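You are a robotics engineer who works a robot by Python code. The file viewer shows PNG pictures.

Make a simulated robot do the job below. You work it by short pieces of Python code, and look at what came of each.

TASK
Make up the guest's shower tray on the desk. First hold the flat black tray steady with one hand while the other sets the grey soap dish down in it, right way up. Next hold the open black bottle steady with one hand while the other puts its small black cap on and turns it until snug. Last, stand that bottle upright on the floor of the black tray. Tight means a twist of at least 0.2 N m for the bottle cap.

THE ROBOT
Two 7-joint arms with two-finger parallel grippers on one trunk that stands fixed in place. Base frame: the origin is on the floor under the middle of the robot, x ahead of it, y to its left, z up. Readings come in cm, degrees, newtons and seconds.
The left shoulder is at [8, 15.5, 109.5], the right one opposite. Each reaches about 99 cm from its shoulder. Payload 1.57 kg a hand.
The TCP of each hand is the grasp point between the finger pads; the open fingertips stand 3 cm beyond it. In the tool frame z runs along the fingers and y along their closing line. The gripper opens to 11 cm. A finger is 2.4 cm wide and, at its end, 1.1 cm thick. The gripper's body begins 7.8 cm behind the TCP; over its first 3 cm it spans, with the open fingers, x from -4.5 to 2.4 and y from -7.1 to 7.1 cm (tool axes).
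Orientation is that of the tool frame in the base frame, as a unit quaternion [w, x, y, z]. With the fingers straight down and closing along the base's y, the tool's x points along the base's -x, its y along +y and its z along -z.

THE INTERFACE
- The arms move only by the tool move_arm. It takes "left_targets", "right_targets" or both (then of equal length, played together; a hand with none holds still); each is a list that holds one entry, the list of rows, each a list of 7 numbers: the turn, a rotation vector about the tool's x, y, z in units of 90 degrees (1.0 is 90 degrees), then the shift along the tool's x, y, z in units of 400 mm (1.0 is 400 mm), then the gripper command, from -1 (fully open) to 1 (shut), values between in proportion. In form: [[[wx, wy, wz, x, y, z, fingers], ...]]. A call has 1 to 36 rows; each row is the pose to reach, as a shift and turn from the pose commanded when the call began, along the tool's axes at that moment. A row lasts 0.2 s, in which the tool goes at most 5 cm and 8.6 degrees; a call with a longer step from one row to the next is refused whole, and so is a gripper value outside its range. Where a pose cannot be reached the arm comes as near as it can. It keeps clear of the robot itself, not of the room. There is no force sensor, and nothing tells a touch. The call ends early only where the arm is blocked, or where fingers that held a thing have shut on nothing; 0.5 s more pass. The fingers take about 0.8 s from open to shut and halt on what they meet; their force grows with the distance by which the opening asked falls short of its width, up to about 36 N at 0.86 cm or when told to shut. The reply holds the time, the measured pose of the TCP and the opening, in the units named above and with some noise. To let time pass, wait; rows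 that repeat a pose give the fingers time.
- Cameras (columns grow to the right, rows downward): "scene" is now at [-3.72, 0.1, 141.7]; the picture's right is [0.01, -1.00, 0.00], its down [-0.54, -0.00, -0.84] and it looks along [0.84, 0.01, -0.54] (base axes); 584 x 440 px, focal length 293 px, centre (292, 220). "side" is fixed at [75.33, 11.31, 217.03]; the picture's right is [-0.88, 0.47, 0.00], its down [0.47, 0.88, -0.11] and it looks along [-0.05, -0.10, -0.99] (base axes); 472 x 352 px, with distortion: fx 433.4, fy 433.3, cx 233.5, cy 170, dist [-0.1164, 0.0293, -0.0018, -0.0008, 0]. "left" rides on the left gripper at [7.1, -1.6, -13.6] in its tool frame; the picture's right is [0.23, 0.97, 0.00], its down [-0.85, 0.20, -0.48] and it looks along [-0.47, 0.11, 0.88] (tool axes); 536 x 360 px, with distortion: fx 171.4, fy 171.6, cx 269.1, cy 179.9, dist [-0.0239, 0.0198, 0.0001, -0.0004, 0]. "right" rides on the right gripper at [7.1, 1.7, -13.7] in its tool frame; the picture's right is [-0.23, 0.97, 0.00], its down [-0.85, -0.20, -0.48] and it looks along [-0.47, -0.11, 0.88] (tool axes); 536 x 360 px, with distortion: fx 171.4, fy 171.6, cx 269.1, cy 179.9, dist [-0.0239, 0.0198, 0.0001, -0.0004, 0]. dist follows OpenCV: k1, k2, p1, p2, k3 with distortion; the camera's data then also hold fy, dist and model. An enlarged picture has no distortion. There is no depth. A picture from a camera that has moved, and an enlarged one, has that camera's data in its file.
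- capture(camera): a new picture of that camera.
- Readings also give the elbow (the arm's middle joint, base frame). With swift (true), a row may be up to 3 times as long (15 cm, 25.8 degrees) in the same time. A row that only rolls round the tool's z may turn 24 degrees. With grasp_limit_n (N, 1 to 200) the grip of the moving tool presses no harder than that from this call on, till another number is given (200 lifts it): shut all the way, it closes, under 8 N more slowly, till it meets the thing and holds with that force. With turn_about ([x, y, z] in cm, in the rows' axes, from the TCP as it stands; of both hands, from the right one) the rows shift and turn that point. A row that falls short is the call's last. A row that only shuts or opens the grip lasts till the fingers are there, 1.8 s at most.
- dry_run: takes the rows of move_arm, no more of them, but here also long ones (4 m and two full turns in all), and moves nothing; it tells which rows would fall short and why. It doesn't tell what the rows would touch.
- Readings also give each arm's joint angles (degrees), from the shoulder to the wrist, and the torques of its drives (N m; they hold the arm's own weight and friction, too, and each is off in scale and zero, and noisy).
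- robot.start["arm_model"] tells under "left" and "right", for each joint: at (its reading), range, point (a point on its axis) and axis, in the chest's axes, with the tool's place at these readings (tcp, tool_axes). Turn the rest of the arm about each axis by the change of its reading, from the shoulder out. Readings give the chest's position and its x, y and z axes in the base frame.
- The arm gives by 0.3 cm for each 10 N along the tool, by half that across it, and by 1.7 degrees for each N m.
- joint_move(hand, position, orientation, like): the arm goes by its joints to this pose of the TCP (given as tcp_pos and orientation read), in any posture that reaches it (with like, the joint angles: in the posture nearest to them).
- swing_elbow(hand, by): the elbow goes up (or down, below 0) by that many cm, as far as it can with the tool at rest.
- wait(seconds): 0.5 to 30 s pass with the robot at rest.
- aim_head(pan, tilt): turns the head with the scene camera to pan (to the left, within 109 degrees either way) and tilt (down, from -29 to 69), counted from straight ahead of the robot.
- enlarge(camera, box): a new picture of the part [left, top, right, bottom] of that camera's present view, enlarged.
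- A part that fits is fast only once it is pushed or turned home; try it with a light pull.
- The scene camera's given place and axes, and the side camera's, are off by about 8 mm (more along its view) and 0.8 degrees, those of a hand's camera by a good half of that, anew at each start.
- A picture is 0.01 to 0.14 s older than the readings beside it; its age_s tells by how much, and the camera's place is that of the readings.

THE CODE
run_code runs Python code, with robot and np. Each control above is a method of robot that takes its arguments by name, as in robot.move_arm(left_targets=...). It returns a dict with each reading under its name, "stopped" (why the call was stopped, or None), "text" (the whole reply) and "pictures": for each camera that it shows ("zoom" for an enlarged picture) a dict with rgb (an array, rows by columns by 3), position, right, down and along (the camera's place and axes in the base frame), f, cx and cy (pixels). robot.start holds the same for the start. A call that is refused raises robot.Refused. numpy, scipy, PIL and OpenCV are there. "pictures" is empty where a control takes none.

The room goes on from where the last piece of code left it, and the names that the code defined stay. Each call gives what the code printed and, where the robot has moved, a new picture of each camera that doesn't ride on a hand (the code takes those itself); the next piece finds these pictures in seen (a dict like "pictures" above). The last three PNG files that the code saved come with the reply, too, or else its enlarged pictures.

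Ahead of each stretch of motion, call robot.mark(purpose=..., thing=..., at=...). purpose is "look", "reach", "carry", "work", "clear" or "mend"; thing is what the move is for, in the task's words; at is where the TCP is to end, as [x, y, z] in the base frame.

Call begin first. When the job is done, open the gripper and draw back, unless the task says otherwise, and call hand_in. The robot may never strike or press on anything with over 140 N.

Request:
begin()

```text
The code runs in /workdir/runs/start0.
clock: 0.0
left_tcp_pos: [64.43, 34.05, 111.39]
left_orientation: [-0.001, 0.0, 1.0, 0.0]
left_gripper_width: 11.01
left_joint angles: [13.5, 29.9, -1.0, 71.6, -8.6, 76.3, -12.5]
left_joint torques: [-4.45, -22.56, 0.64, -8.63, -0.16, -0.41, -0.2]
left_elbow: [30.42, 26.05, 140.43]
right_tcp_pos: [53.8, -22.52, 106.46]
right_orientation: [-0.001, 0.001, 1.0, 0.0]
right_gripper_width: 10.99
right_joint angles: [0.5, 14.9, -4.6, 106.1, -9.3, 58.4, 0.0]
right_joint torques: [-2.83, -13.73, 1.31, -8.99, -0.15, 0.03, 0.04]
right_elbow: [22.05, -21.77, 145.9]
chest position: [8.31, 0.03, 109.49]
chest axes: [[1.0, -0.0002, -0.0033], [0.0002, 1.0, -0.0003], [0.0033, 0.0003, 1.0]]
head pan, tilt: [0.4, 32.6]
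at 0 s; pictures: scene, side
```

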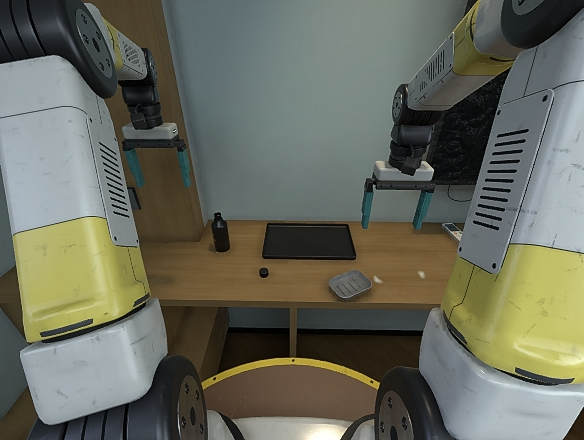

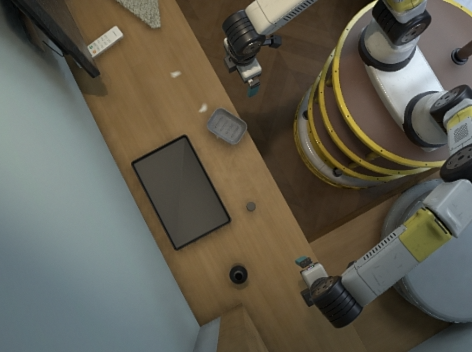

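```python
import json
from PIL import Image
print(robot.start.keys())
for k,v in robot.start['pictures'].items():
    print(k,{a:b for a,b in v.items() if a!='rgb'})
print(robot.start['arm_model'])
Z={}
def enl(cam,box,name):
    r=robot.enlarge(camera=cam,box=box)
    p=r['pictures']['zoom']
    Z[name]=p
    Image.fromarray(p['rgb']).save(name+'.png')
    print(name,p['rgb'].shape,{a:b for a,b in p.items() if a!='rgb'})
    return p
enl('scene',[195,195,395,315],'s_all')
enl('side',[120,90,290,300],'d_all')
enl('scene',[195,200,285,290],'s_bot')
```

```text
dict_keys(['stopped', 'text', 'clock', 'left_tcp_pos', 'left_orientation', 'left_gripper_width', 'left_joint angles', 'left_joint torques', 'left_elbow', 'right_tcp_pos', 'right_orientation', 'right_gripper_width', 'right_joint angles', 'right_joint torques', 'right_elbow', 'chest position', 'chest axes', 'head pan, tilt', 'pictures', 'arm_model'])
scene {'position': array([-3.720e+00,  1.000e-01,  1.417e+02]), 'right': array([ 6.9e-03, -1.0e+00,  2.0e-04]), 'down': array([-0.5413, -0.0039, -0.8408]), 'along': array([ 0.8408,  0.0057, -0.5413]), 'f': 293.2, 'cx': 292.0, 'cy': 220.0, 'age_s': 0.095}
right {'position': array([ 46.83, -20.83, 120.31]), 'right': array([ 2.283e-01,  9.736e-01, -6.000e-04]), 'down': array([ 0.8547, -0.2001,  0.479 ]), 'along': array([ 0.4662, -0.1098, -0.8778]), 'f': 171.4, 'cx': 269.1, 'cy': 179.9, 'fy': 171.6, 'dist': array([-0.0239,  0.0198,  0.0001, -0.0004,  0.    ]), 'model': 'radial', 'age_s': 0.098}
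left {'position': array([ 57.49,  32.42, 124.89]), 'right': array([-2.257e-01,  9.742e-01, -7.000e-04]), 'down': array([0.8558, 0.1987, 0.4776]), 'along': array([ 0.4654,  0.1072, -0.8785]), 'f': 171.4, 'cx': 269.1, 'cy': 179.9, 'fy': 171.6, 'dist': array([-0.0239,  0.0198,  0.0001, -0.0004,  0.    ]), 'model': 'radial', 'age_s': 0.089}
side {'position': array([ 75.33,  11.31, 217.03]), 'right': array([-0.882 ,  0.4712,  0.    ]), 'down': array([ 0.4682,  0.8763, -0.1137]), 'along': array([-0.0536, -0.1003, -0.9935]), 'f': 433.4, 'cx': 233.5, 'cy': 170.0, 'fy': 433.3, 'dist': array([-0.1164,  0.0293, -0.0018, -0.0008,  0.    ]), 'model': 'radial', 'age_s': 0.094}
{'left': {'at': [13.49, 29.85, -0.98, 71.59, -8.61, 76.31, -12.47], 'range': [[-129.0, 129.0], [-84.0, 118.0], [-147.0, 147.0], [2.0, 147.0], [-164.0, 164.0], [-115.0, 115.0], [-172.0, 172.0]], 'point': [[-0.31, 13.09, -14.77], [-0.36, 15.47, 0.04], [5.3, 18.44, 9.92], [21.75, 25.91, 30.95], [33.06, 29.0, 32.07], [55.53, 33.96, 26.6], [55.57, 33.96, 19.6]], 'axis': [[-0.0033, 0.1591, 0.9873], [-0.2328, 0.96, -0.1554], [-0.4813, -0.2526, -0.8394], [-0.2472, 0.9578, -0.1465], [-0.95, -0.2097, 0.2315], [-0.2158, 0.9764, -0.0009], [-0.0054, -0.0003, 1.0]], 'slides': [False, False, False, False, False, False, False], 'tcp': [55.66, 33.96, 2.3], 'tool_axes': [[-1.0, 0.0002, -0.0054], [0.0002, 1.0, 0.0003], [0.0054, 0.0003, -1.0]]}, 'right': {'at': [0.51, 14.94, -4.56, 106.1, -9.34, 58.43, -0.05], 'range': [[-129.0, 129.0], [-84.0, 118.0], [-147.0, 147.0], [2.0, 147.0], [-164.0, 164.0], [-115.0, 115.0], [-172.0, 172.0]], 'point': [[-0.31, -13.13, -14.77], [-0.36, -15.53, 0.03], [2.64, -17.37, 11.26], [13.34, -21.84, 36.44], [24.83, -22.48, 33.92], [45.04, -22.49, 21.65], [45.08, -22.49, 14.65]], 'axis': [[0.0033, 0.1596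, -0.9872], [0.0084, 0.9871, 0.1596], [0.2547, -0.1564, 0.9543], [0.0852, 0.9866, 0.139], [0.8549, -0.0008, -0.5188], [0.0011, 1.0, 0.0003], [0.0056, 0.0003, -1.0]], 'slides': [False, False, False, False, False, False, False], 'tcp': [45.18, -22.49, -2.65], 'tool_axes': [[-1.0, 0.0003, -0.0056], [0.0003, 1.0, 0.0003], [0.0056, 0.0003, -1.0]]}}
s_all (440, 584, 3) {'position': array([-3.720e+00,  1.000e-01,  1.417e+02]), 'right': array([ 6.9e-03, -1.0e+00,  2.0e-04]), 'down': array([-0.5413, -0.0039, -0.8408]), 'along': array([ 0.8408,  0.0057, -0.5413]), 'f': 856.1, 'cx': 283.2, 'cy': 117.8, 'age_s': 0.095}
d_all (351, 472, 3) {'position': array([ 75.33,  11.31, 217.03]), 'right': array([-0.882 ,  0.4712,  0.    ]), 'down': array([ 0.4682,  0.8763, -0.1137]), 'along': array([-0.0536, -0.1003, -0.9935]), 'f': 712.4, 'cx': 283.8, 'cy': 132.6, 'age_s': 0.094}
s_bot (440, 584, 3) {'position': array([-3.720e+00,  1.000e-01,  1.417e+02]), 'right': array([ 6.9e-03, -1.0e+00,  2.0e-04]), 'down': array([-0.5413, -0.0039, -0.8408]), 'along': array([ 0.8408,  0.0057, -0.5413]), 'f': 1433.4, 'cx': 546.2, 'cy': 97.8, 'age_s': 0.095}
at 0 s; pictures: s_all.png, d_all.png, s_bot.png
```

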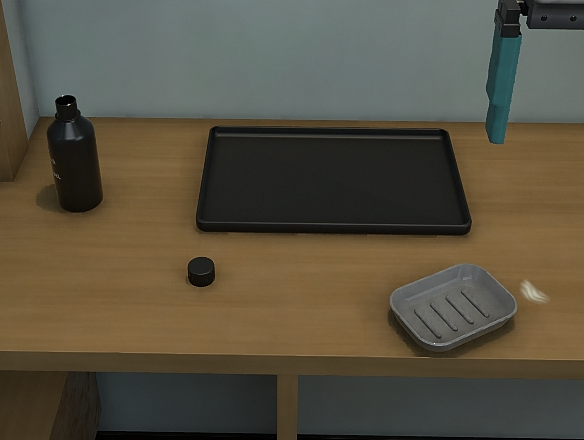

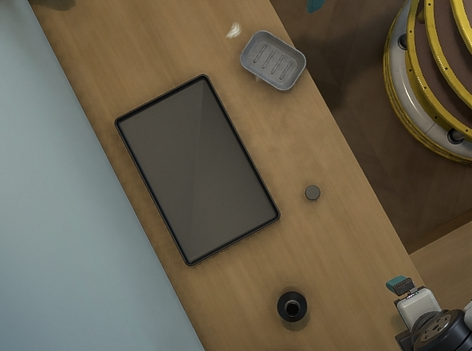

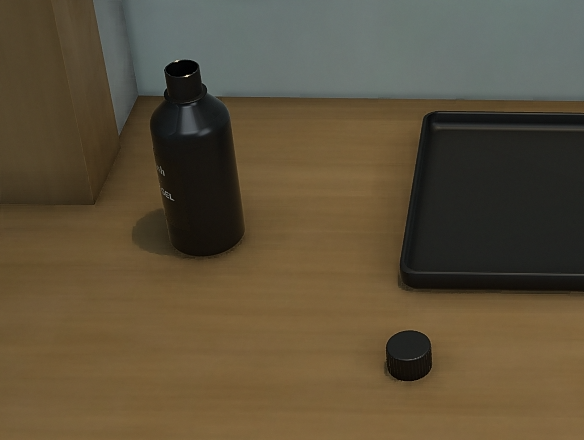

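```python
def cap(cam,name):
    r=robot.capture(camera=cam)
    p=r['pictures'][cam]
    Z[name]=p
    Image.fromarray(p['rgb']).save(name+'.png')
    return p
cap('left','l0');cap('right','r0')
enl('scene',[320,255,380,305],'s_dish')
```

```text
s_dish (440, 584, 3) {'position': array([-3.720e+00,  1.000e-01,  1.417e+02]), 'right': array([ 6.9e-03, -1.0e+00,  2.0e-04]), 'down': array([-0.5413, -0.0039, -0.8408]), 'along': array([ 0.8408,  0.0057, -0.5413]), 'f': 2580.1, 'cx': -218.4, 'cy': -308.0, 'age_s': 0.095}
at 0 s; pictures: l0.png, r0.png, s_dish.png
```

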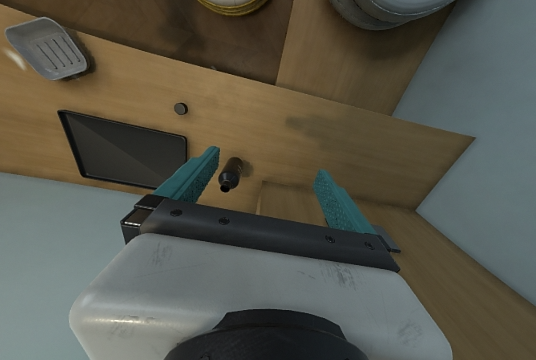

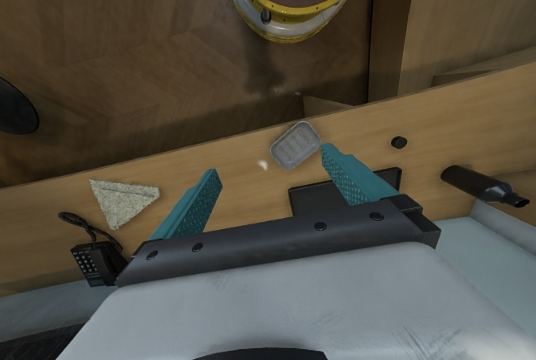

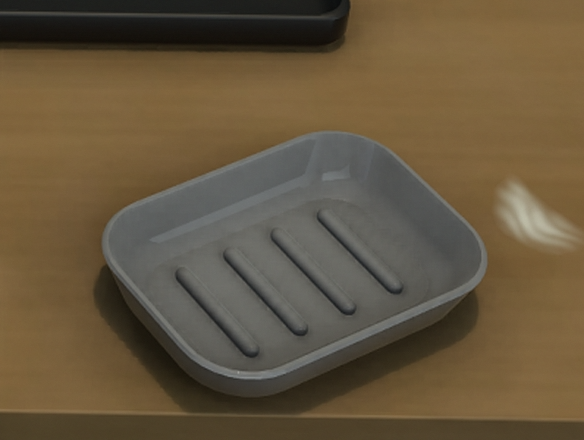

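```python
enl('side',[190,98,268,156],'d_dish')
enl('side',[205,190,283,290],'d_bot')
enl('side',[120,125,245,260],'d_tray')
```

```text
d_dish (351, 472, 3) {'position': array([ 75.33,  11.31, 217.03]), 'right': array([-0.882 ,  0.4712,  0.    ]), 'down': array([ 0.4682,  0.8763, -0.1137]), 'along': array([-0.0536, -0.1003, -0.9935]), 'f': 2612.0, 'cx': 263.0, 'cy': 435.2, 'age_s': 0.094}
d_bot (351, 472, 3) {'position': array([ 75.33,  11.31, 217.03]), 'right': array([-0.882 ,  0.4712,  0.    ]), 'down': array([ 0.4682,  0.8763, -0.1137]), 'along': array([-0.0536, -0.1003, -0.9935]), 'f': 1497.8, 'cx': 199.0, 'cy': -69.3, 'age_s': 0.094}
d_tray (351, 472, 3) {'position': array([ 75.33,  11.31, 217.03]), 'right': array([-0.882 ,  0.4712,  0.    ]), 'down': array([ 0.4682,  0.8763, -0.1137]), 'along': array([-0.0536, -0.1003, -0.9935]), 'f': 1112.9, 'cx': 368.7, 'cy': 116.3, 'age_s': 0.094}
at 0 s; pictures: d_dish.png, d_bot.png, d_tray.png
```

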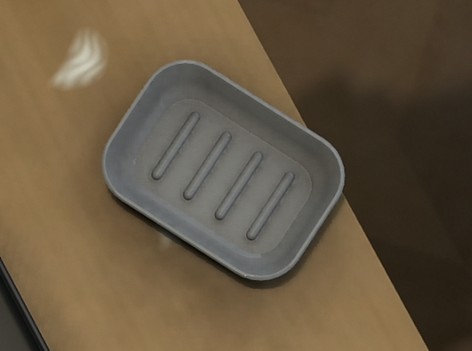

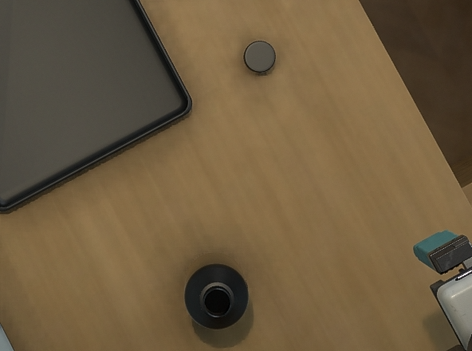

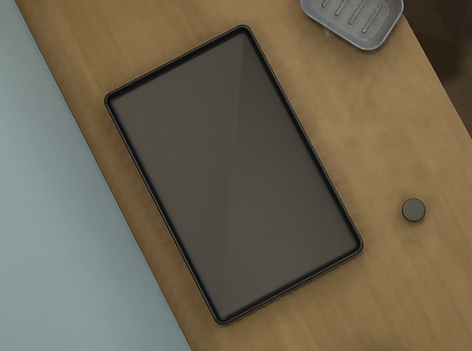

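```python
import cv2
from scipy.spatial.transform import Rotation as Rot
np.set_printoptions(precision=2,suppress=True)
def ray(p,u,v):
    if isinstance(p,str): p=Z[p]
    fx=p['f'];fy=p.get('fy',fx)
    if 'dist' in p:
        K=np.array([[fx,0,p['cx']],[0,fy,p['cy']],[0,0,1]])
        x,y=cv2.undistortPoints(np.array([[[u,v]]],float),K,np.array(p['dist']))[0,0]
    else: x=(u-p['cx'])/fx;y=(v-p['cy'])/fy
    d=x*np.array(p['right'])+y*np.array(p['down'])+np.array(p['along'])
    return np.array(p['position'],float),d/np.linalg.norm(d)
def onz(p,u,v,z):
    o,d=ray(p,u,v);return o+d*(z-o[2])/d[2]
def tri(*obs):
    A=np.zeros((3,3));b=np.zeros(3);rs=[ray(*x) for x in obs]
    for o,d in rs:
        M=np.eye(3)-np.outer(d,d);A+=M;b+=M@o
    P=np.linalg.solve(A,b)
    return P,[round(float(np.linalg.norm(np.cross(P-o,d))),2) for o,d in rs]
def proj(p,P):
    if isinstance(p,str): p=Z[p]
    P=np.atleast_2d(np.array(P,float))-p['position']
    c=np.stack([P@p['right'],P@p['down'],P@p['along']],1)
    fx=p['f'];fy=p.get('fy',fx)
    K=np.array([[fx,0,p['cx']],[0,fy,p['cy']],[0,0,1]])
    return cv2.projectPoints(c,np.zeros(3),np.zeros(3),K,np.array(p.get('dist',np.zeros(5))))[0][:,0]
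print('cap top',tri(('s_bot',409,345),('d_bot',259.5,56)))
print('bot top',tri(('s_bot',182,68),('d_bot',217,302)))
print('tray NL',tri(('s_all',198,222),('d_tray',362,246)))
print('tray NR',tri(('s_all',470,225),('d_tray',246,26)))
print('tray FL',tri(('s_all',212,127),('d_tray',220,323)))
print('tray FR',tri(('s_all',446,130),('d_tray',106,98)))
print('rib',tri(('s_dish',251,351),('d_dish',290,176)))
print('rib',tri(('s_dish',182,271),('d_dish',251,236)))
print('rib',tri(('s_dish',324,214),('d_dish',157,175)))
print('rib',tri(('s_dish',396,287),('d_dish',195,116)))
enl('left',[150,85,270,205],'l_z')
enl('right',[370,110,536,225],'r_z')
enl('right',[255,110,345,175],'r_dish')
```

```text
cap top (array([68.29, 10.  , 75.5 ]), [0.19, 0.19])
bot top (array([81.88, 26.48, 88.95]), [0.21, 0.21])
tray NL (array([76.23, 11.04, 75.22]), [0.13, 0.13])
tray NR (array([ 76.11, -21.39,  74.99]), [0.46, 0.46])
tray FL (array([96.43, 11.  , 75.62]), [0.24, 0.24])
tray FR (array([ 96.3 , -21.51,  75.3 ]), [0.51, 0.51])
rib (array([ 59.4 , -15.54,  73.86]), [0.26, 0.26])
rib (array([ 62.95, -13.54,  74.11]), [0.28, 0.28])
rib (array([ 65.92, -19.1 ,  74.04]), [0.31, 0.31])
rib (array([ 62.46, -21.11,  73.86]), [0.31, 0.31])
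l_z (357, 536, 3) {'position': array([ 57.49,  32.42, 124.89]), 'right': array([-0.23,  0.97, -0.  ]), 'down': array([0.86, 0.2 , 0.48]), 'along': array([ 0.47,  0.11, -0.88]), 'f': 507.8, 'cx': 444.1, 'cy': 282.4, 'age_s': 0.089}
r_z (357, 536, 3) {'position': array([ 46.83, -20.83, 120.31]), 'right': array([ 0.23,  0.97, -0.  ]), 'down': array([ 0.85, -0.2 ,  0.48]), 'along': array([ 0.47, -0.11, -0.88]), 'f': 529.4, 'cx': -283.9, 'cy': 217.2, 'age_s': 0.098}
r_dish (357, 536, 3) {'position': array([ 46.83, -20.83, 120.31]), 'right': array([ 0.23,  0.97, -0.  ]), 'down': array([ 0.85, -0.2 ,  0.48]), 'along': array([ 0.47, -0.11, -0.88]), 'f': 937.1, 'cx': 97.6, 'cy': 384.1, 'age_s': 0.098}
at 0 s; pictures: l_z.png, r_z.png, r_dish.png
```

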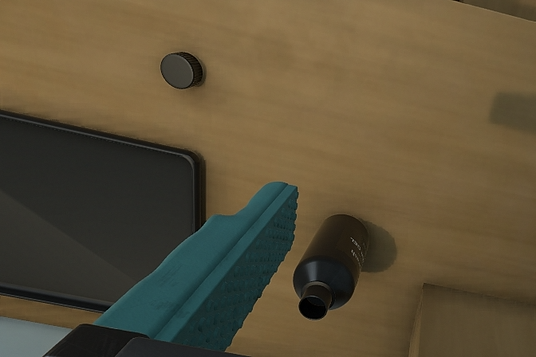

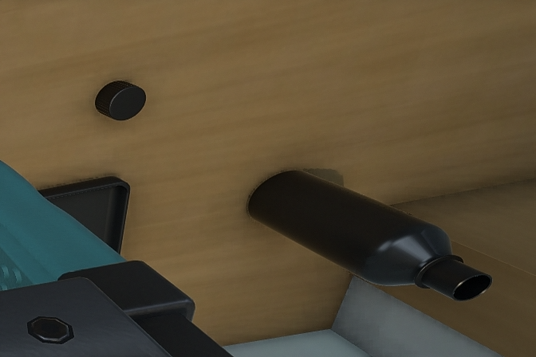

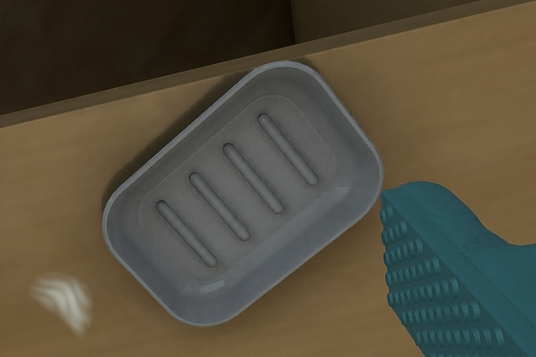

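```python
def enl(cam,box,name,save=True):
    r=robot.enlarge(camera=cam,box=[int(round(b)) for b in box])
    p=r['pictures']['zoom']; p['cam']=cam
    Z[name]=p
    if save: Image.fromarray(p['rgb']).save(name+'.png')
    return p
def cap(cam,name,save=True):
    r=robot.capture(camera=cam)
    p=r['pictures'][cam]; p['cam']=cam
    Z[name]=p
    if save: Image.fromarray(p['rgb']).save(name+'.png')
    return p
for k in Z: Z[k]['cam']={'s':'scene','d':'side','l':'left','r':'right'}[k[0]]
enl('scene',[345,140,465,240],'s_rh')
enl('scene',[100,100,220,195],'s_lh')
enl('side',[280,240,400,335],'d_lh')
```

```text
at 0 s; pictures: s_rh.png, s_lh.png, d_lh.png
```

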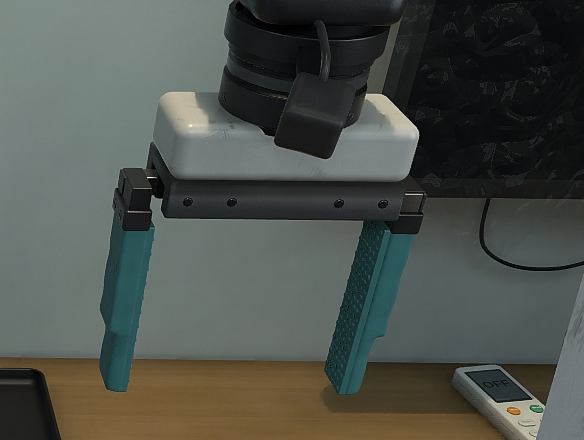

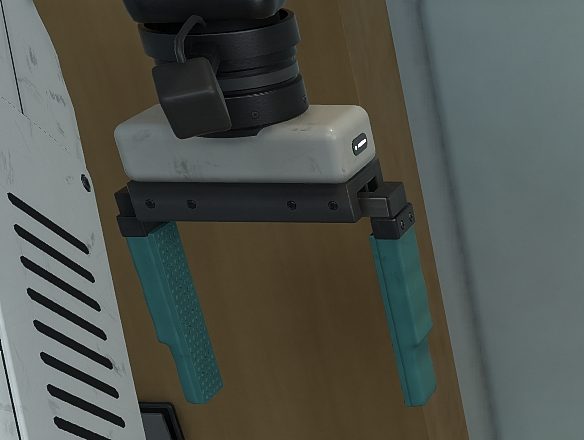

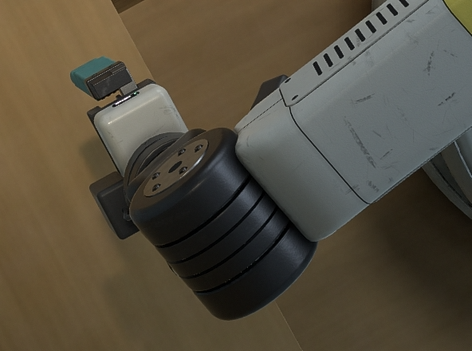

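```python
def show(name,gamma=0.6,scale=1.5,out=None,pts=None,lines=None):
    im=(255*(Z[name]['rgb']/255.)**gamma).astype(np.uint8)
    im=cv2.resize(im,None,fx=scale,fy=scale,interpolation=cv2.INTER_CUBIC)
    if pts is not None:
        for q in pts: cv2.circle(im,tuple(int(round(16*((a+.5)*scale-.5))) for a in q),24,(255,0,0),-1,cv2.LINE_AA,4)
    if lines is not None:
        for L in lines: cv2.polylines(im,[np.round(16*((np.array(L)+.5)*scale-.5)).astype(np.int32)],False,(0,255,0),1,cv2.LINE_AA,4)
    Image.fromarray(im).save((out or name)+'.png')
enl('scene',[245,215,342,288],'s_trL',False);show('s_trL',scale=2)
enl('scene',[175,200,272,273],'s_b6',False);show('s_b6',scale=2)
enl('left',[145,95,235,155],'l_tr',False);show('l_tr',scale=2)
```

```text
at 0 s; pictures: s_trL.png, s_b6.png, l_tr.png
```

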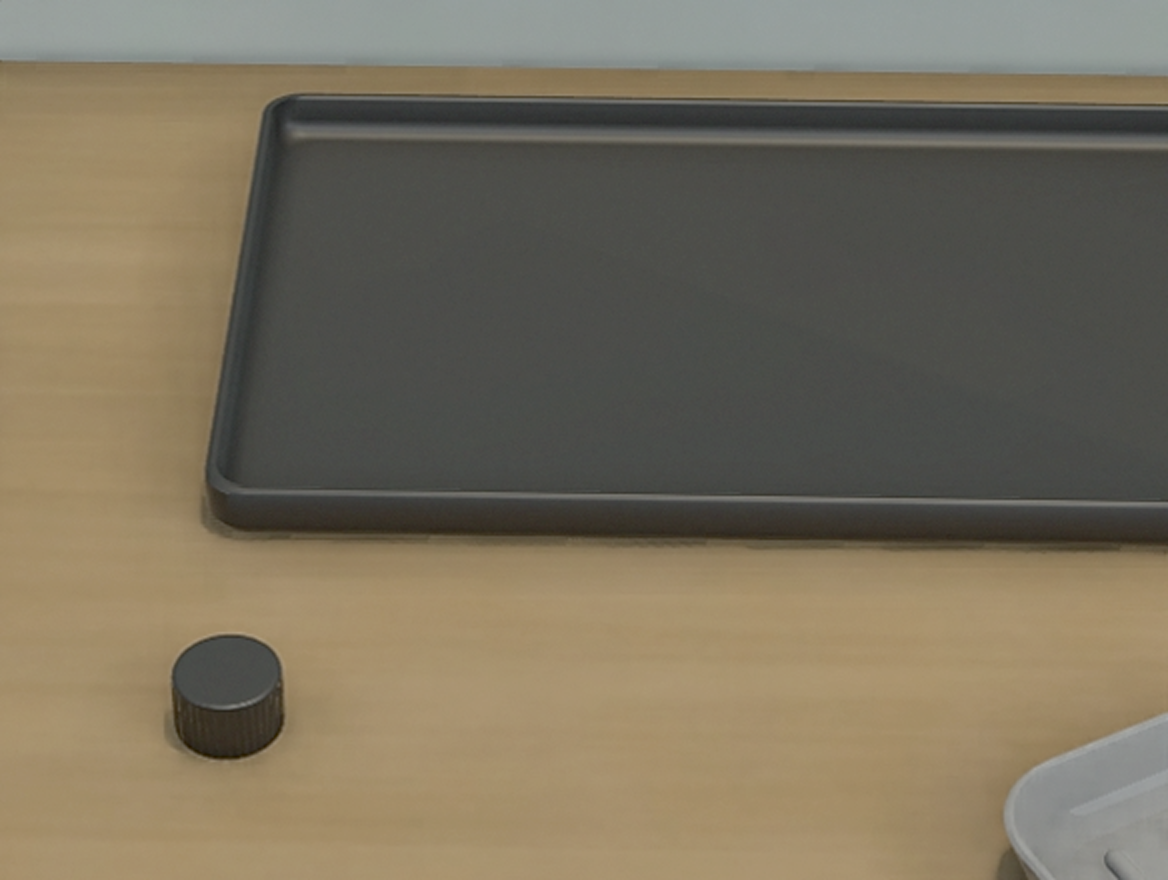

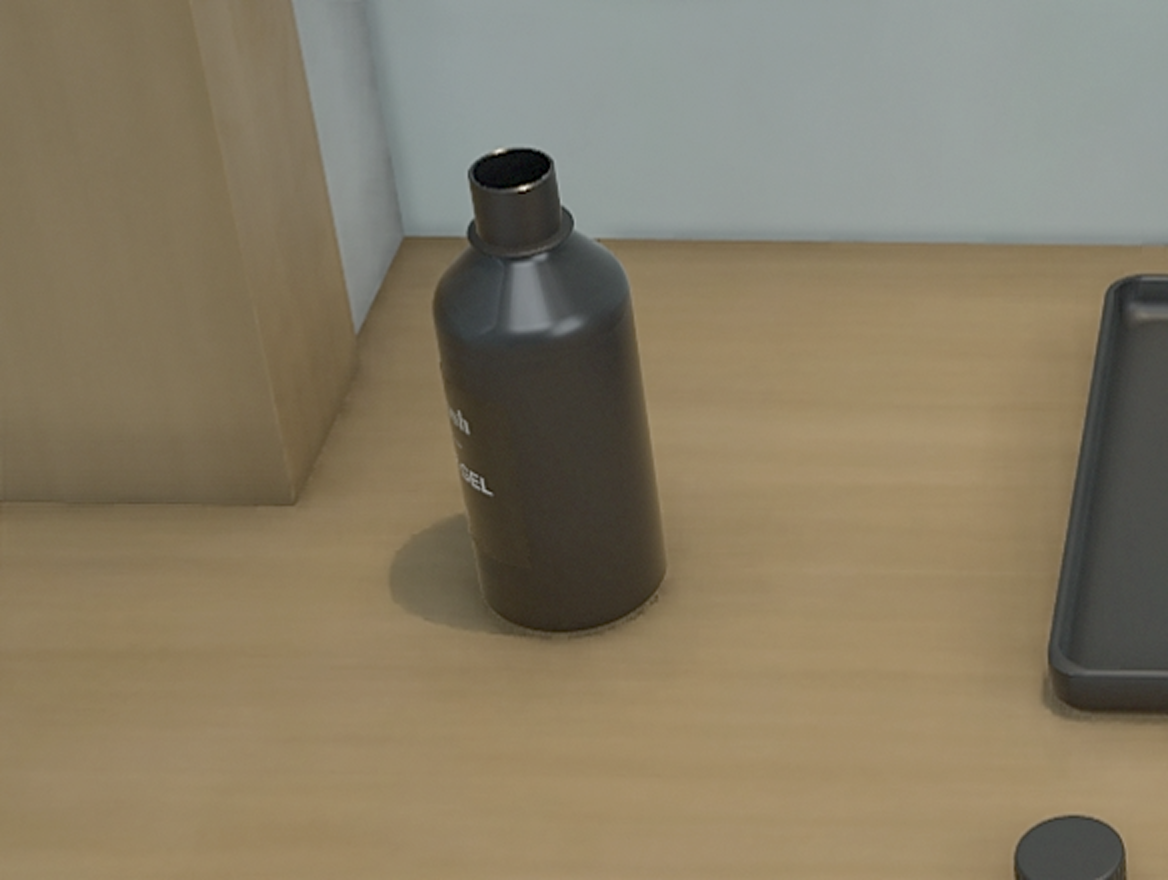

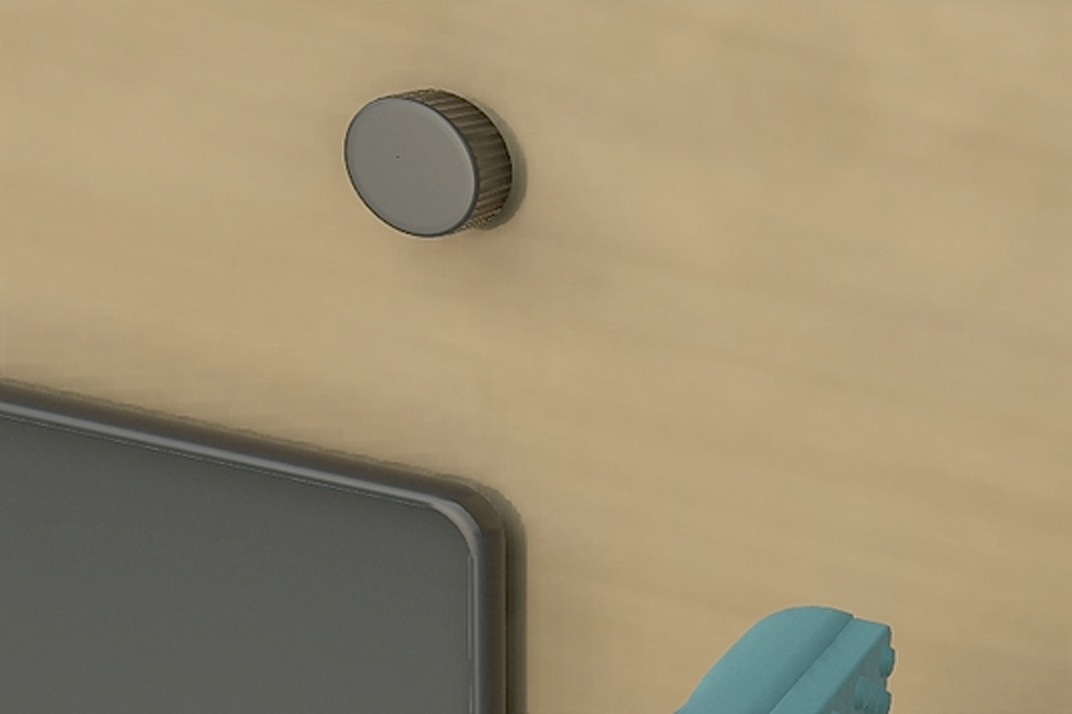

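```python
enl('left',[140,125,400,275],'l_g',False);show('l_g',scale=2)
enl('right',[125,125,415,280],'r_g',False);show('r_g',scale=2)
show('s_rh',scale=2)
```

```text
at 0 s; pictures: l_g.png, r_g.png, s_rh.png
```

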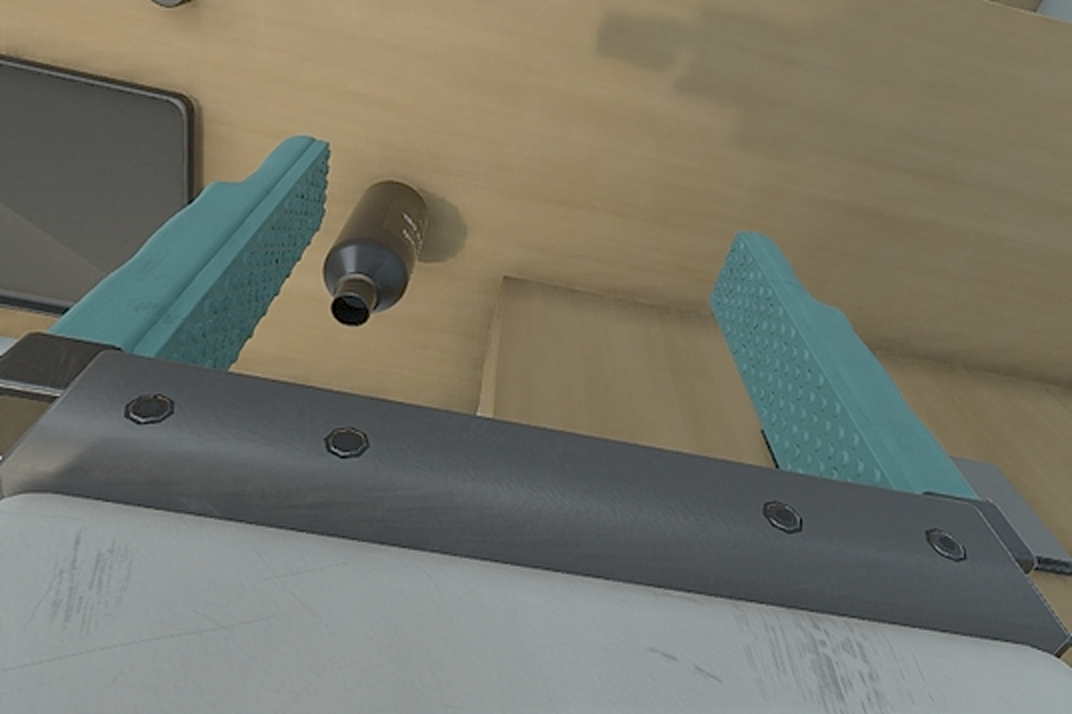

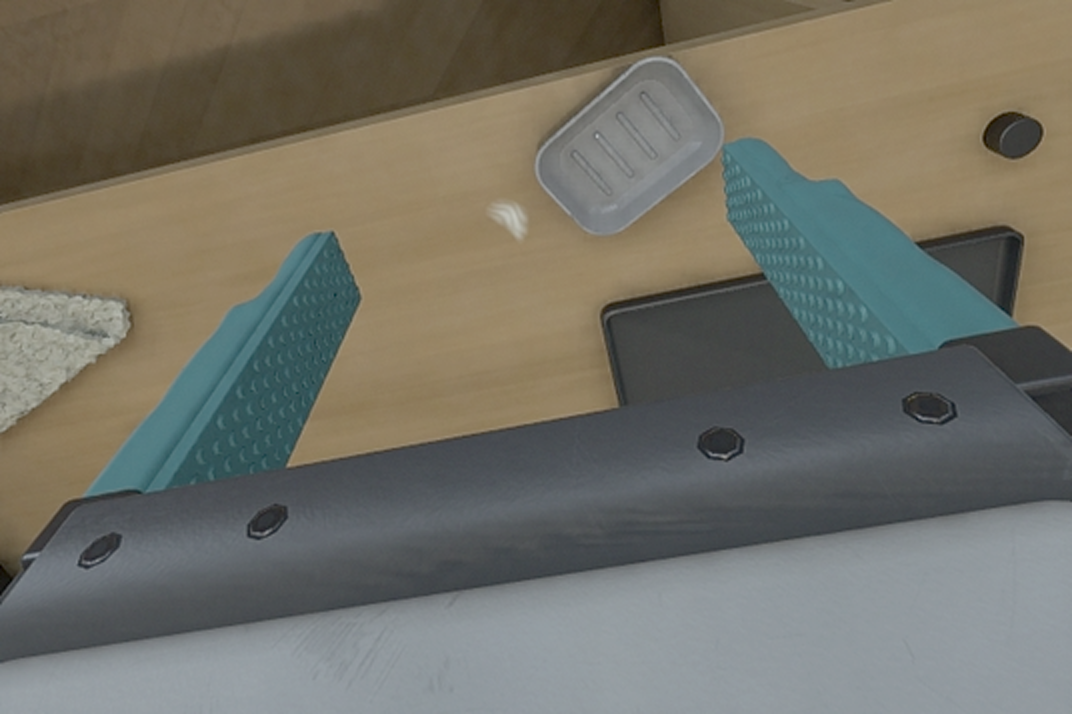

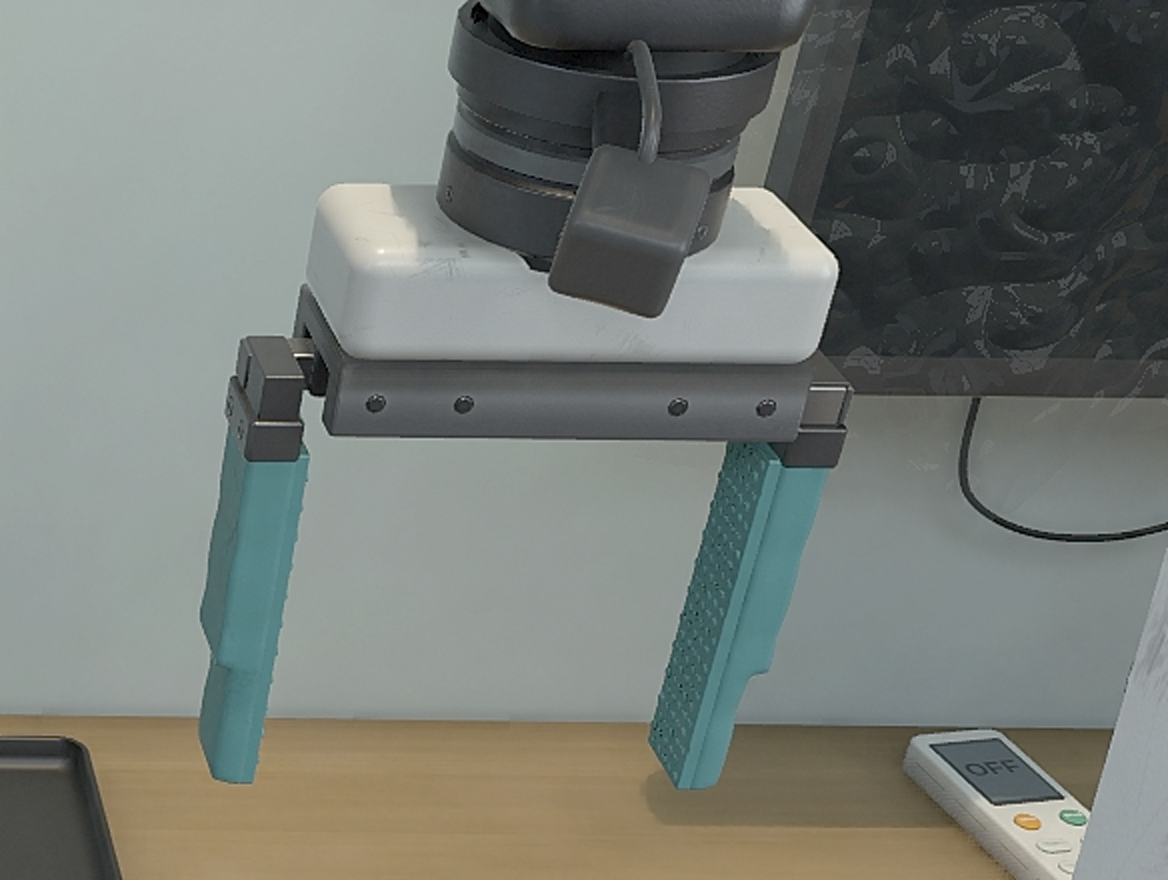

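```python
from scipy.optimize import least_squares
def q2R(q): return Rot.from_quat([q[1],q[2],q[3],q[0]]).as_matrix()
def pose(r,h): return np.array(r[h+'_tcp_pos'],float),q2R(r[h+'_orientation'])
last=robot.start
for k in Z: Z[k]['rd']=robot.start
_enl,_cap=enl,cap
def enl(cam,box,name,save=False):
    p=_enl(cam,box,name,save);p['rd']=last;return p
def cap(cam,name,save=False):
    p=_cap(cam,name,save);p['rd']=last;return p
CAMS=['scene','side','left','right']
COR={c:np.zeros(6) for c in CAMS}
def cc(p,cor=None):
    if isinstance(p,str): p=Z[p]
    c=(cor or COR)[p['cam']]
    R=np.stack([p['right'],p['down'],p['along']],1)
    R2=R@Rot.from_rotvec(np.radians(c[3:])).as_matrix()
    q=dict(p);q['position']=p['position']+R@c[:3];q['right'],q['down'],q['along']=R2.T
    return q
def h(n,u,v,s=2): return (n,(u+.5)/s-.5,(v+.5)/s-.5)
PTS={'cap':[h('s_trL',227.5,672),('d_bot',259.5,56),h('l_tr',411,167),('r_z',127.5,102.5)],
'bot':[h('s_b6',511.5,170),('d_bot',217,302),('l_z',312.5,307),('r_z',472,288)],
'r1n':[('s_dish',251,350),('d_dish',290,176),('r_dish',264,119)],
'r1f':[('s_dish',182,272),('d_dish',251,235),('r_dish',313,181)],
'r4f':[('s_dish',324,214),('d_dish',157,174),('r_dish',212,262)],
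'r4n':[('s_dish',396,286),('d_dish',195,116),('r_dish',162,206)],
'panel':[h('s_b6',294,505),('l_z',424,284)],
'corner':[h('s_b6',404,236),('r_z',353,276)]}
TOOL=[] # hand, kind, obs
for hand,obs in [('left',[h('l_g',149,408),h('l_g',347,442),h('l_g',782,517),h('l_g',946,543)]),
 ('right',[h('r_g',100,550),h('r_g',267,521),h('r_g',721,443),h('r_g',929,407)]),
 ('right',[h('s_rh',766,408),h('s_rh',678,407),h('s_rh',464,405),h('s_rh',376,404)]),
 ('left',[('s_lh',334,205),('s_lh',292,204.5),('s_lh',191.5,204),('s_lh',150,204)])]:
    for i,o in enumerate(obs): TOOL.append((hand,('s',i),o))
TOOL+=[('left',('f',1,-1),h('l_g',329,143)),('left',('f',1,1),h('l_g',738,232)),('left',('f',-1,1),h('l_g',710,299)),
('right',('f',1,-1),h('r_g',333,232)),('right',('f',-1,-1),h('r_g',361,298)),('right',('f',1,1),h('r_g',723,146)),('right',('f',-1,1),h('r_g',728,221)),
('right',('f',1,-1),h('s_rh',678,788)),('right',('f',-1,-1),h('s_rh',649,741)),('right',('f',1,1),h('s_rh',255,783)),
('left',('f',1,1),('s_lh',206,403)),('left',('f',-1,1),('s_lh',223,385)),('left',('f',1,-1),('s_lh',404,405))]
G0=np.array([2.2,5,2.7,-7,1.15,0.03,3.0]);GS=np.array([1,1,1,1,.1,.05,.08])
def BA(verbose=True):
    global COR,P3,G
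    names=list(PTS)
    x0=np.concatenate([np.zeros(24),G0]+[tri(*PTS[n])[0] for n in names])
    def res(x,det=False):
        cor={c:x[6*i:6*i+6] for i,c in enumerate(CAMS)};g=x[24:31];r=[];dd=[]
        for c in CAMS:
            s=1 if c in('scene','side') else .55
            r+=list(cor[c]/(s*np.array([.5,.5,.8,.5,.5,.5])))
        r+=list((g-G0)/GS)
        cache={}
        def C(n):
            if n not in cache: cache[n]=cc(n,cor)
            return cache[n]
        def err(o,P,rigid=False):
            p=C(o[0]);d=(P-p['position'])@p['along']
            e=(proj(p,P)[0]-o[1:])*d/p['f']
            sig=np.hypot(1.0*d/p['f'],0.01 if rigid else (0.04+(0.001*d if p['cam'] in('left','right') else 0)))
            return e/sig
        for i,n in enumerate(names):
            for o in PTS[n]:
                e=err(o,x[31+3*i:34+3*i]);r+=list(e);dd.append((n,o[0],e))
        for hand,k,o in TOOL:
            rd=Z[o[0]]['rd'];t,R=pose(rd,hand)
            if k[0]=='s': L=[g[0],[-g[1],-g[2],g[2],g[1]][k[1]],g[3]]
            else: L=[k[1]*g[4],k[2]*(rd[hand+'_gripper_width']/2+g[5]),g[6]]
            e=err(o,t+R@L,Z[o[0]]['cam']==hand);r+=list(e);dd.append((k,o[0],e))
        return dd if det else np.array(r)
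    s=least_squares(res,x0,loss='soft_l1',f_scale=2)
    x=s.x;COR={c:x[6*i:6*i+6] for i,c in enumerate(CAMS)};G=x[24:31]
    sd=np.sqrt(np.diag(np.linalg.inv(s.jac.T@s.jac)))
    P3={n:x[31+3*i:34+3*i] for i,n in enumerate(names)}
    if verbose:
        print(COR,G,s.cost)
        for i,n in enumerate(names): print(n,P3[n],sd[31+3*i:34+3*i])
        print([d for d in res(x,True) if np.abs(d[2]).max()>1.8])
BA()
```

```text
{'scene': array([ 0.18, -0.45, -0.52, -0.19, -0.35, -0.41]), 'side': array([ 0.14, -0.07, -0.65,  0.31,  0.34, -0.15]), 'left': array([ 0.09, -0.31, -1.27, -0.04, -0.03,  0.12]), 'right': array([-0.08, -0.4 ,  0.15, -0.03,  0.3 ,  0.19])} [ 2.27  4.62  2.53 -8.63  1.13  0.07  3.02] 69.71255801003124
cap [67.01 10.02 76.58] [0.13 0.06 0.18]
bot [80.65 26.52 89.62] [0.16 0.09 0.17]
r1n [ 58.28 -15.37  75.35] [0.14 0.06 0.21]
r1f [ 61.77 -13.42  75.46] [0.14 0.06 0.21]
r4f [ 64.76 -18.91  75.45] [0.15 0.07 0.22]
r4n [ 61.34 -20.87  75.36] [0.15 0.07 0.23]
panel [84.52 36.34 74.63] [0.33 0.16 0.34]
corner [95.48 35.2  77.48] [0.47 0.22 0.31]
[('corner', 's_b6', array([0.36, 2.08])), ('corner', 'r_z', array([ 1.05, 28.46]))]
at 0 s; pictures: none, as the robot has not moved
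```

```python
del PTS['corner']
G0[3]=-8.6
BA()
print(onz(cc('r_z'),353,276,74.5),onz(cc('s_b6'),202,118,74.5))
```

```text
{'scene': array([ 0.13, -0.35, -0.52, -0.1 , -0.31, -0.42]), 'side': array([ 0.15, -0.07, -0.66,  0.33,  0.36, -0.06]), 'left': array([ 0.1 , -0.29, -1.27,  0.  , -0.09,  0.13]), 'right': array([-0.08, -0.37,  0.16,  0.06,  0.3 ,  0.14])} [ 2.26  4.61  2.53 -8.63  1.13  0.06  3.01] 11.360909150069471
cap [66.97  9.99 76.66] [0.13 0.06 0.18]
bot [80.62 26.48 89.65] [0.16 0.09 0.17]
r1n [ 58.2  -15.36  75.51] [0.14 0.06 0.21]
r1f [ 61.69 -13.41  75.61] [0.14 0.06 0.21]
r4f [ 64.67 -18.9   75.62] [0.15 0.07 0.22]
r4n [ 61.25 -20.85  75.53] [0.15 0.07 0.22]
panel [84.43 36.25 74.79] [0.33 0.16 0.34]
[]
[92.98 37.16 74.5 ] [100.51  36.91  74.5 ]
at 0 s; pictures: none, as the robot has not moved
```

```python
import inspect
def BA(verbose=True):
    global COR,P3,G
    names=list(PTS)
    x0=np.concatenate([np.concatenate([COR[c] for c in CAMS]),G0]+[tri(*[(cc(o[0]),o[1],o[2]) for o in PTS[n]])[0] for n in names])
    def res(x,det=False):
        cor={c:x[6*i:6*i+6] for i,c in enumerate(CAMS)};g=x[24:31];r=[];dd=[]
        for c in CAMS:
            s=1 if c in('scene','side') else .55
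            r+=list(cor[c]/(s*np.array([.5,.5,1.3,.5,.5,.5])))
        r+=list((g-G0)/GS)
        cache={}
        def C(n):
            if n not in cache: cache[n]=cc(n,cor)
            return cache[n]
        def err(o,P,rigid=False):
            p=C(o[0]);d=(P-p['position'])@p['along']
            e=(proj(p,P)[0]-o[1:])*d/p['f']
            sig=np.hypot(1.0*d/p['f'],0.01 if rigid else (0.03+(0.0007*d if p['cam'] in('left','right') else 0)))
            return e/sig
        for i,n in enumerate(names):
            for o in PTS[n]:
                e=err(o,x[31+3*i:34+3*i]);r+=list(e);dd.append((n,o[0],e))
        for hand,k,o in TOOL:
            rd=Z[o[0]]['rd'];t,R=pose(rd,hand)
            if k[0]=='s': L=[g[0],[-g[1],-g[2],g[2],g[1]][k[1]],g[3]]
            else: L=[k[1]*g[4],k[2]*(rd[hand+'_gripper_width']/2+g[5]),g[6]]
            e=err(o,t+R@L,Z[o[0]]['cam']==hand);r+=list(e);dd.append((k,o[0],e))
        return dd if det else np.array(r)
    s=least_squares(res,x0,loss='soft_l1',f_scale=2)
    x=s.x;COR={c:x[6*i:6*i+6] for i,c in enumerate(CAMS)};G=x[24:31]
    sd=np.sqrt(np.diag(np.linalg.inv(s.jac.T@s.jac)))
    P3={n:x[31+3*i:34+3*i] for i,n in enumerate(names)}
    if verbose:
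        print(COR,G,s.cost)
        for i,n in enumerate(names): print(n,P3[n],sd[31+3*i:34+3*i])
        print([d for d in res(x,True) if np.abs(d[2]).max()>1.8])
BA()
def circ(c,r,z,n=60):
    a=np.linspace(0,2*np.pi,n);return np.stack([c[0]+r*np.cos(a),c[1]+r*np.sin(a),z+0*a],1)
def rrect(c,a,b,r,yaw,z):
    P=[]
    for i,(sx,sy) in enumerate([(1,1),(-1,1),(-1,-1),(1,-1)]):
        for t in np.linspace(i*np.pi/2,(i+1)*np.pi/2,10): P.append([sx*(a-r)+r*np.cos(t),sy*(b-r)+r*np.sin(t),0])
    P.append(P[0]);return np.array(P)@Rot.from_euler('z',yaw,degrees=True).as_matrix().T+[c[0],c[1],z]
def sd_rr(P,c,a,b,r,yaw):
    q=(np.array([P[0]-c[0],P[1]-c[1],0])@Rot.from_euler('z',yaw,degrees=True).as_matrix())[:2]
    d=np.abs(q)-[a-r,b-r];return np.linalg.norm(np.maximum(d,0))+min(max(d),0)-r
def fit_rr(obs,x0):
    s=least_squares(lambda x:[sd_rr(onz(cc(o[0]),o[1],o[2],x[6]),x[:2],*x[2:6]) for o in obs],x0)
    return s.x,np.abs(s.fun).max()
dish_obs=[('d_dish',*q) for q in [(186,60),(103,162),(260,280),(344,177),(250,94),(300,123),(130,105),(170,235),(320,231)]]+[('s_dish',*q) for q in [(102,246),(330,131),(487,260),(245,380),(220,168),(420,175),(370,338),(150,322)]]+[('r_dish',*q) for q in [(286,61),(104,228),(200,326),(383,178),(180,137),(290,272),(345,110)]]
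dish,e=fit_rr(dish_obs,[61.5,-17,4.3,5.8,2,29,78]);print('dish',dish,e)
tray_obs=[h('s_trL',*q) for q in [(600,98),(1000,102),(300,94),(278,100)]]+[('d_tray',*q) for q in [(243,25),(104,101),(222,324),(364,244),(175,58),(160,210),(295,288),(306,134)]]+[('s_all',447,131),('s_all',461,180),h('s_trL',237,280)]
tray,e=fit_rr(tray_obs,[85,-5,10.3,16.3,1,0,76.5]);print('tray',tray,e)
c=P3['cap'];b=P3['bot'];ZD=74.9
show('s_trL',scale=2,lines=[proj(cc('s_trL'),L) for L in [circ(c,1.5,c[2]),circ(c,1.5,ZD),rrect(tray,*tray[2:]),rrect(tray,*tray[2:6],ZD)]])
show('s_b6',scale=2,lines=[proj(cc('s_b6'),L) for L in [circ(b,1.18,b[2]),circ(b,2.8,ZD),circ(b,2.8,ZD+10.5),circ(b,1.45,b[2]-2)]])
show('r_z',scale=2,lines=[proj(cc('r_z'),L) for L in [circ(c,1.5,c[2]),circ(c,1.5,ZD),rrect(tray,*tray[2:]),circ(b,1.18,b[2]),circ(b,2.8,ZD),circ(b,2.8,ZD+10.5),circ(b,1.45,b[2]-2)]])
```

```text
{'scene': array([ 0.13, -0.36, -0.53, -0.1 , -0.31, -0.42]), 'side': array([ 0.14, -0.1 , -0.75,  0.32,  0.36, -0.06]), 'left': array([ 0.1 , -0.28, -1.29, -0.  , -0.09,  0.14]), 'right': array([-0.08, -0.37,  0.14,  0.06,  0.29,  0.14])} [ 2.26  4.61  2.53 -8.65  1.13  0.06  3.  ] 9.945983683899364
cap [66.97  9.99 76.67] [0.13 0.06 0.17]
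bot [80.64 26.49 89.66] [0.15 0.08 0.16]
r1n [ 58.2  -15.36  75.52] [0.13 0.06 0.2 ]
r1f [ 61.69 -13.42  75.62] [0.13 0.06 0.2 ]
r4f [ 64.67 -18.9   75.63] [0.14 0.07 0.21]
r4n [ 61.25 -20.85  75.54] [0.14 0.07 0.21]
panel [84.44 36.26 74.8 ] [0.31 0.15 0.32]
[]
dish [ 61.49 -17.13   4.48   6.29   2.71  29.55  77.02] 0.15078058930187943
tray [84.94 -5.   10.42 16.51  1.27  0.24 76.64] 0.10519898337795675
at 0 s; pictures: s_trL.png, s_b6.png, r_z.png
```

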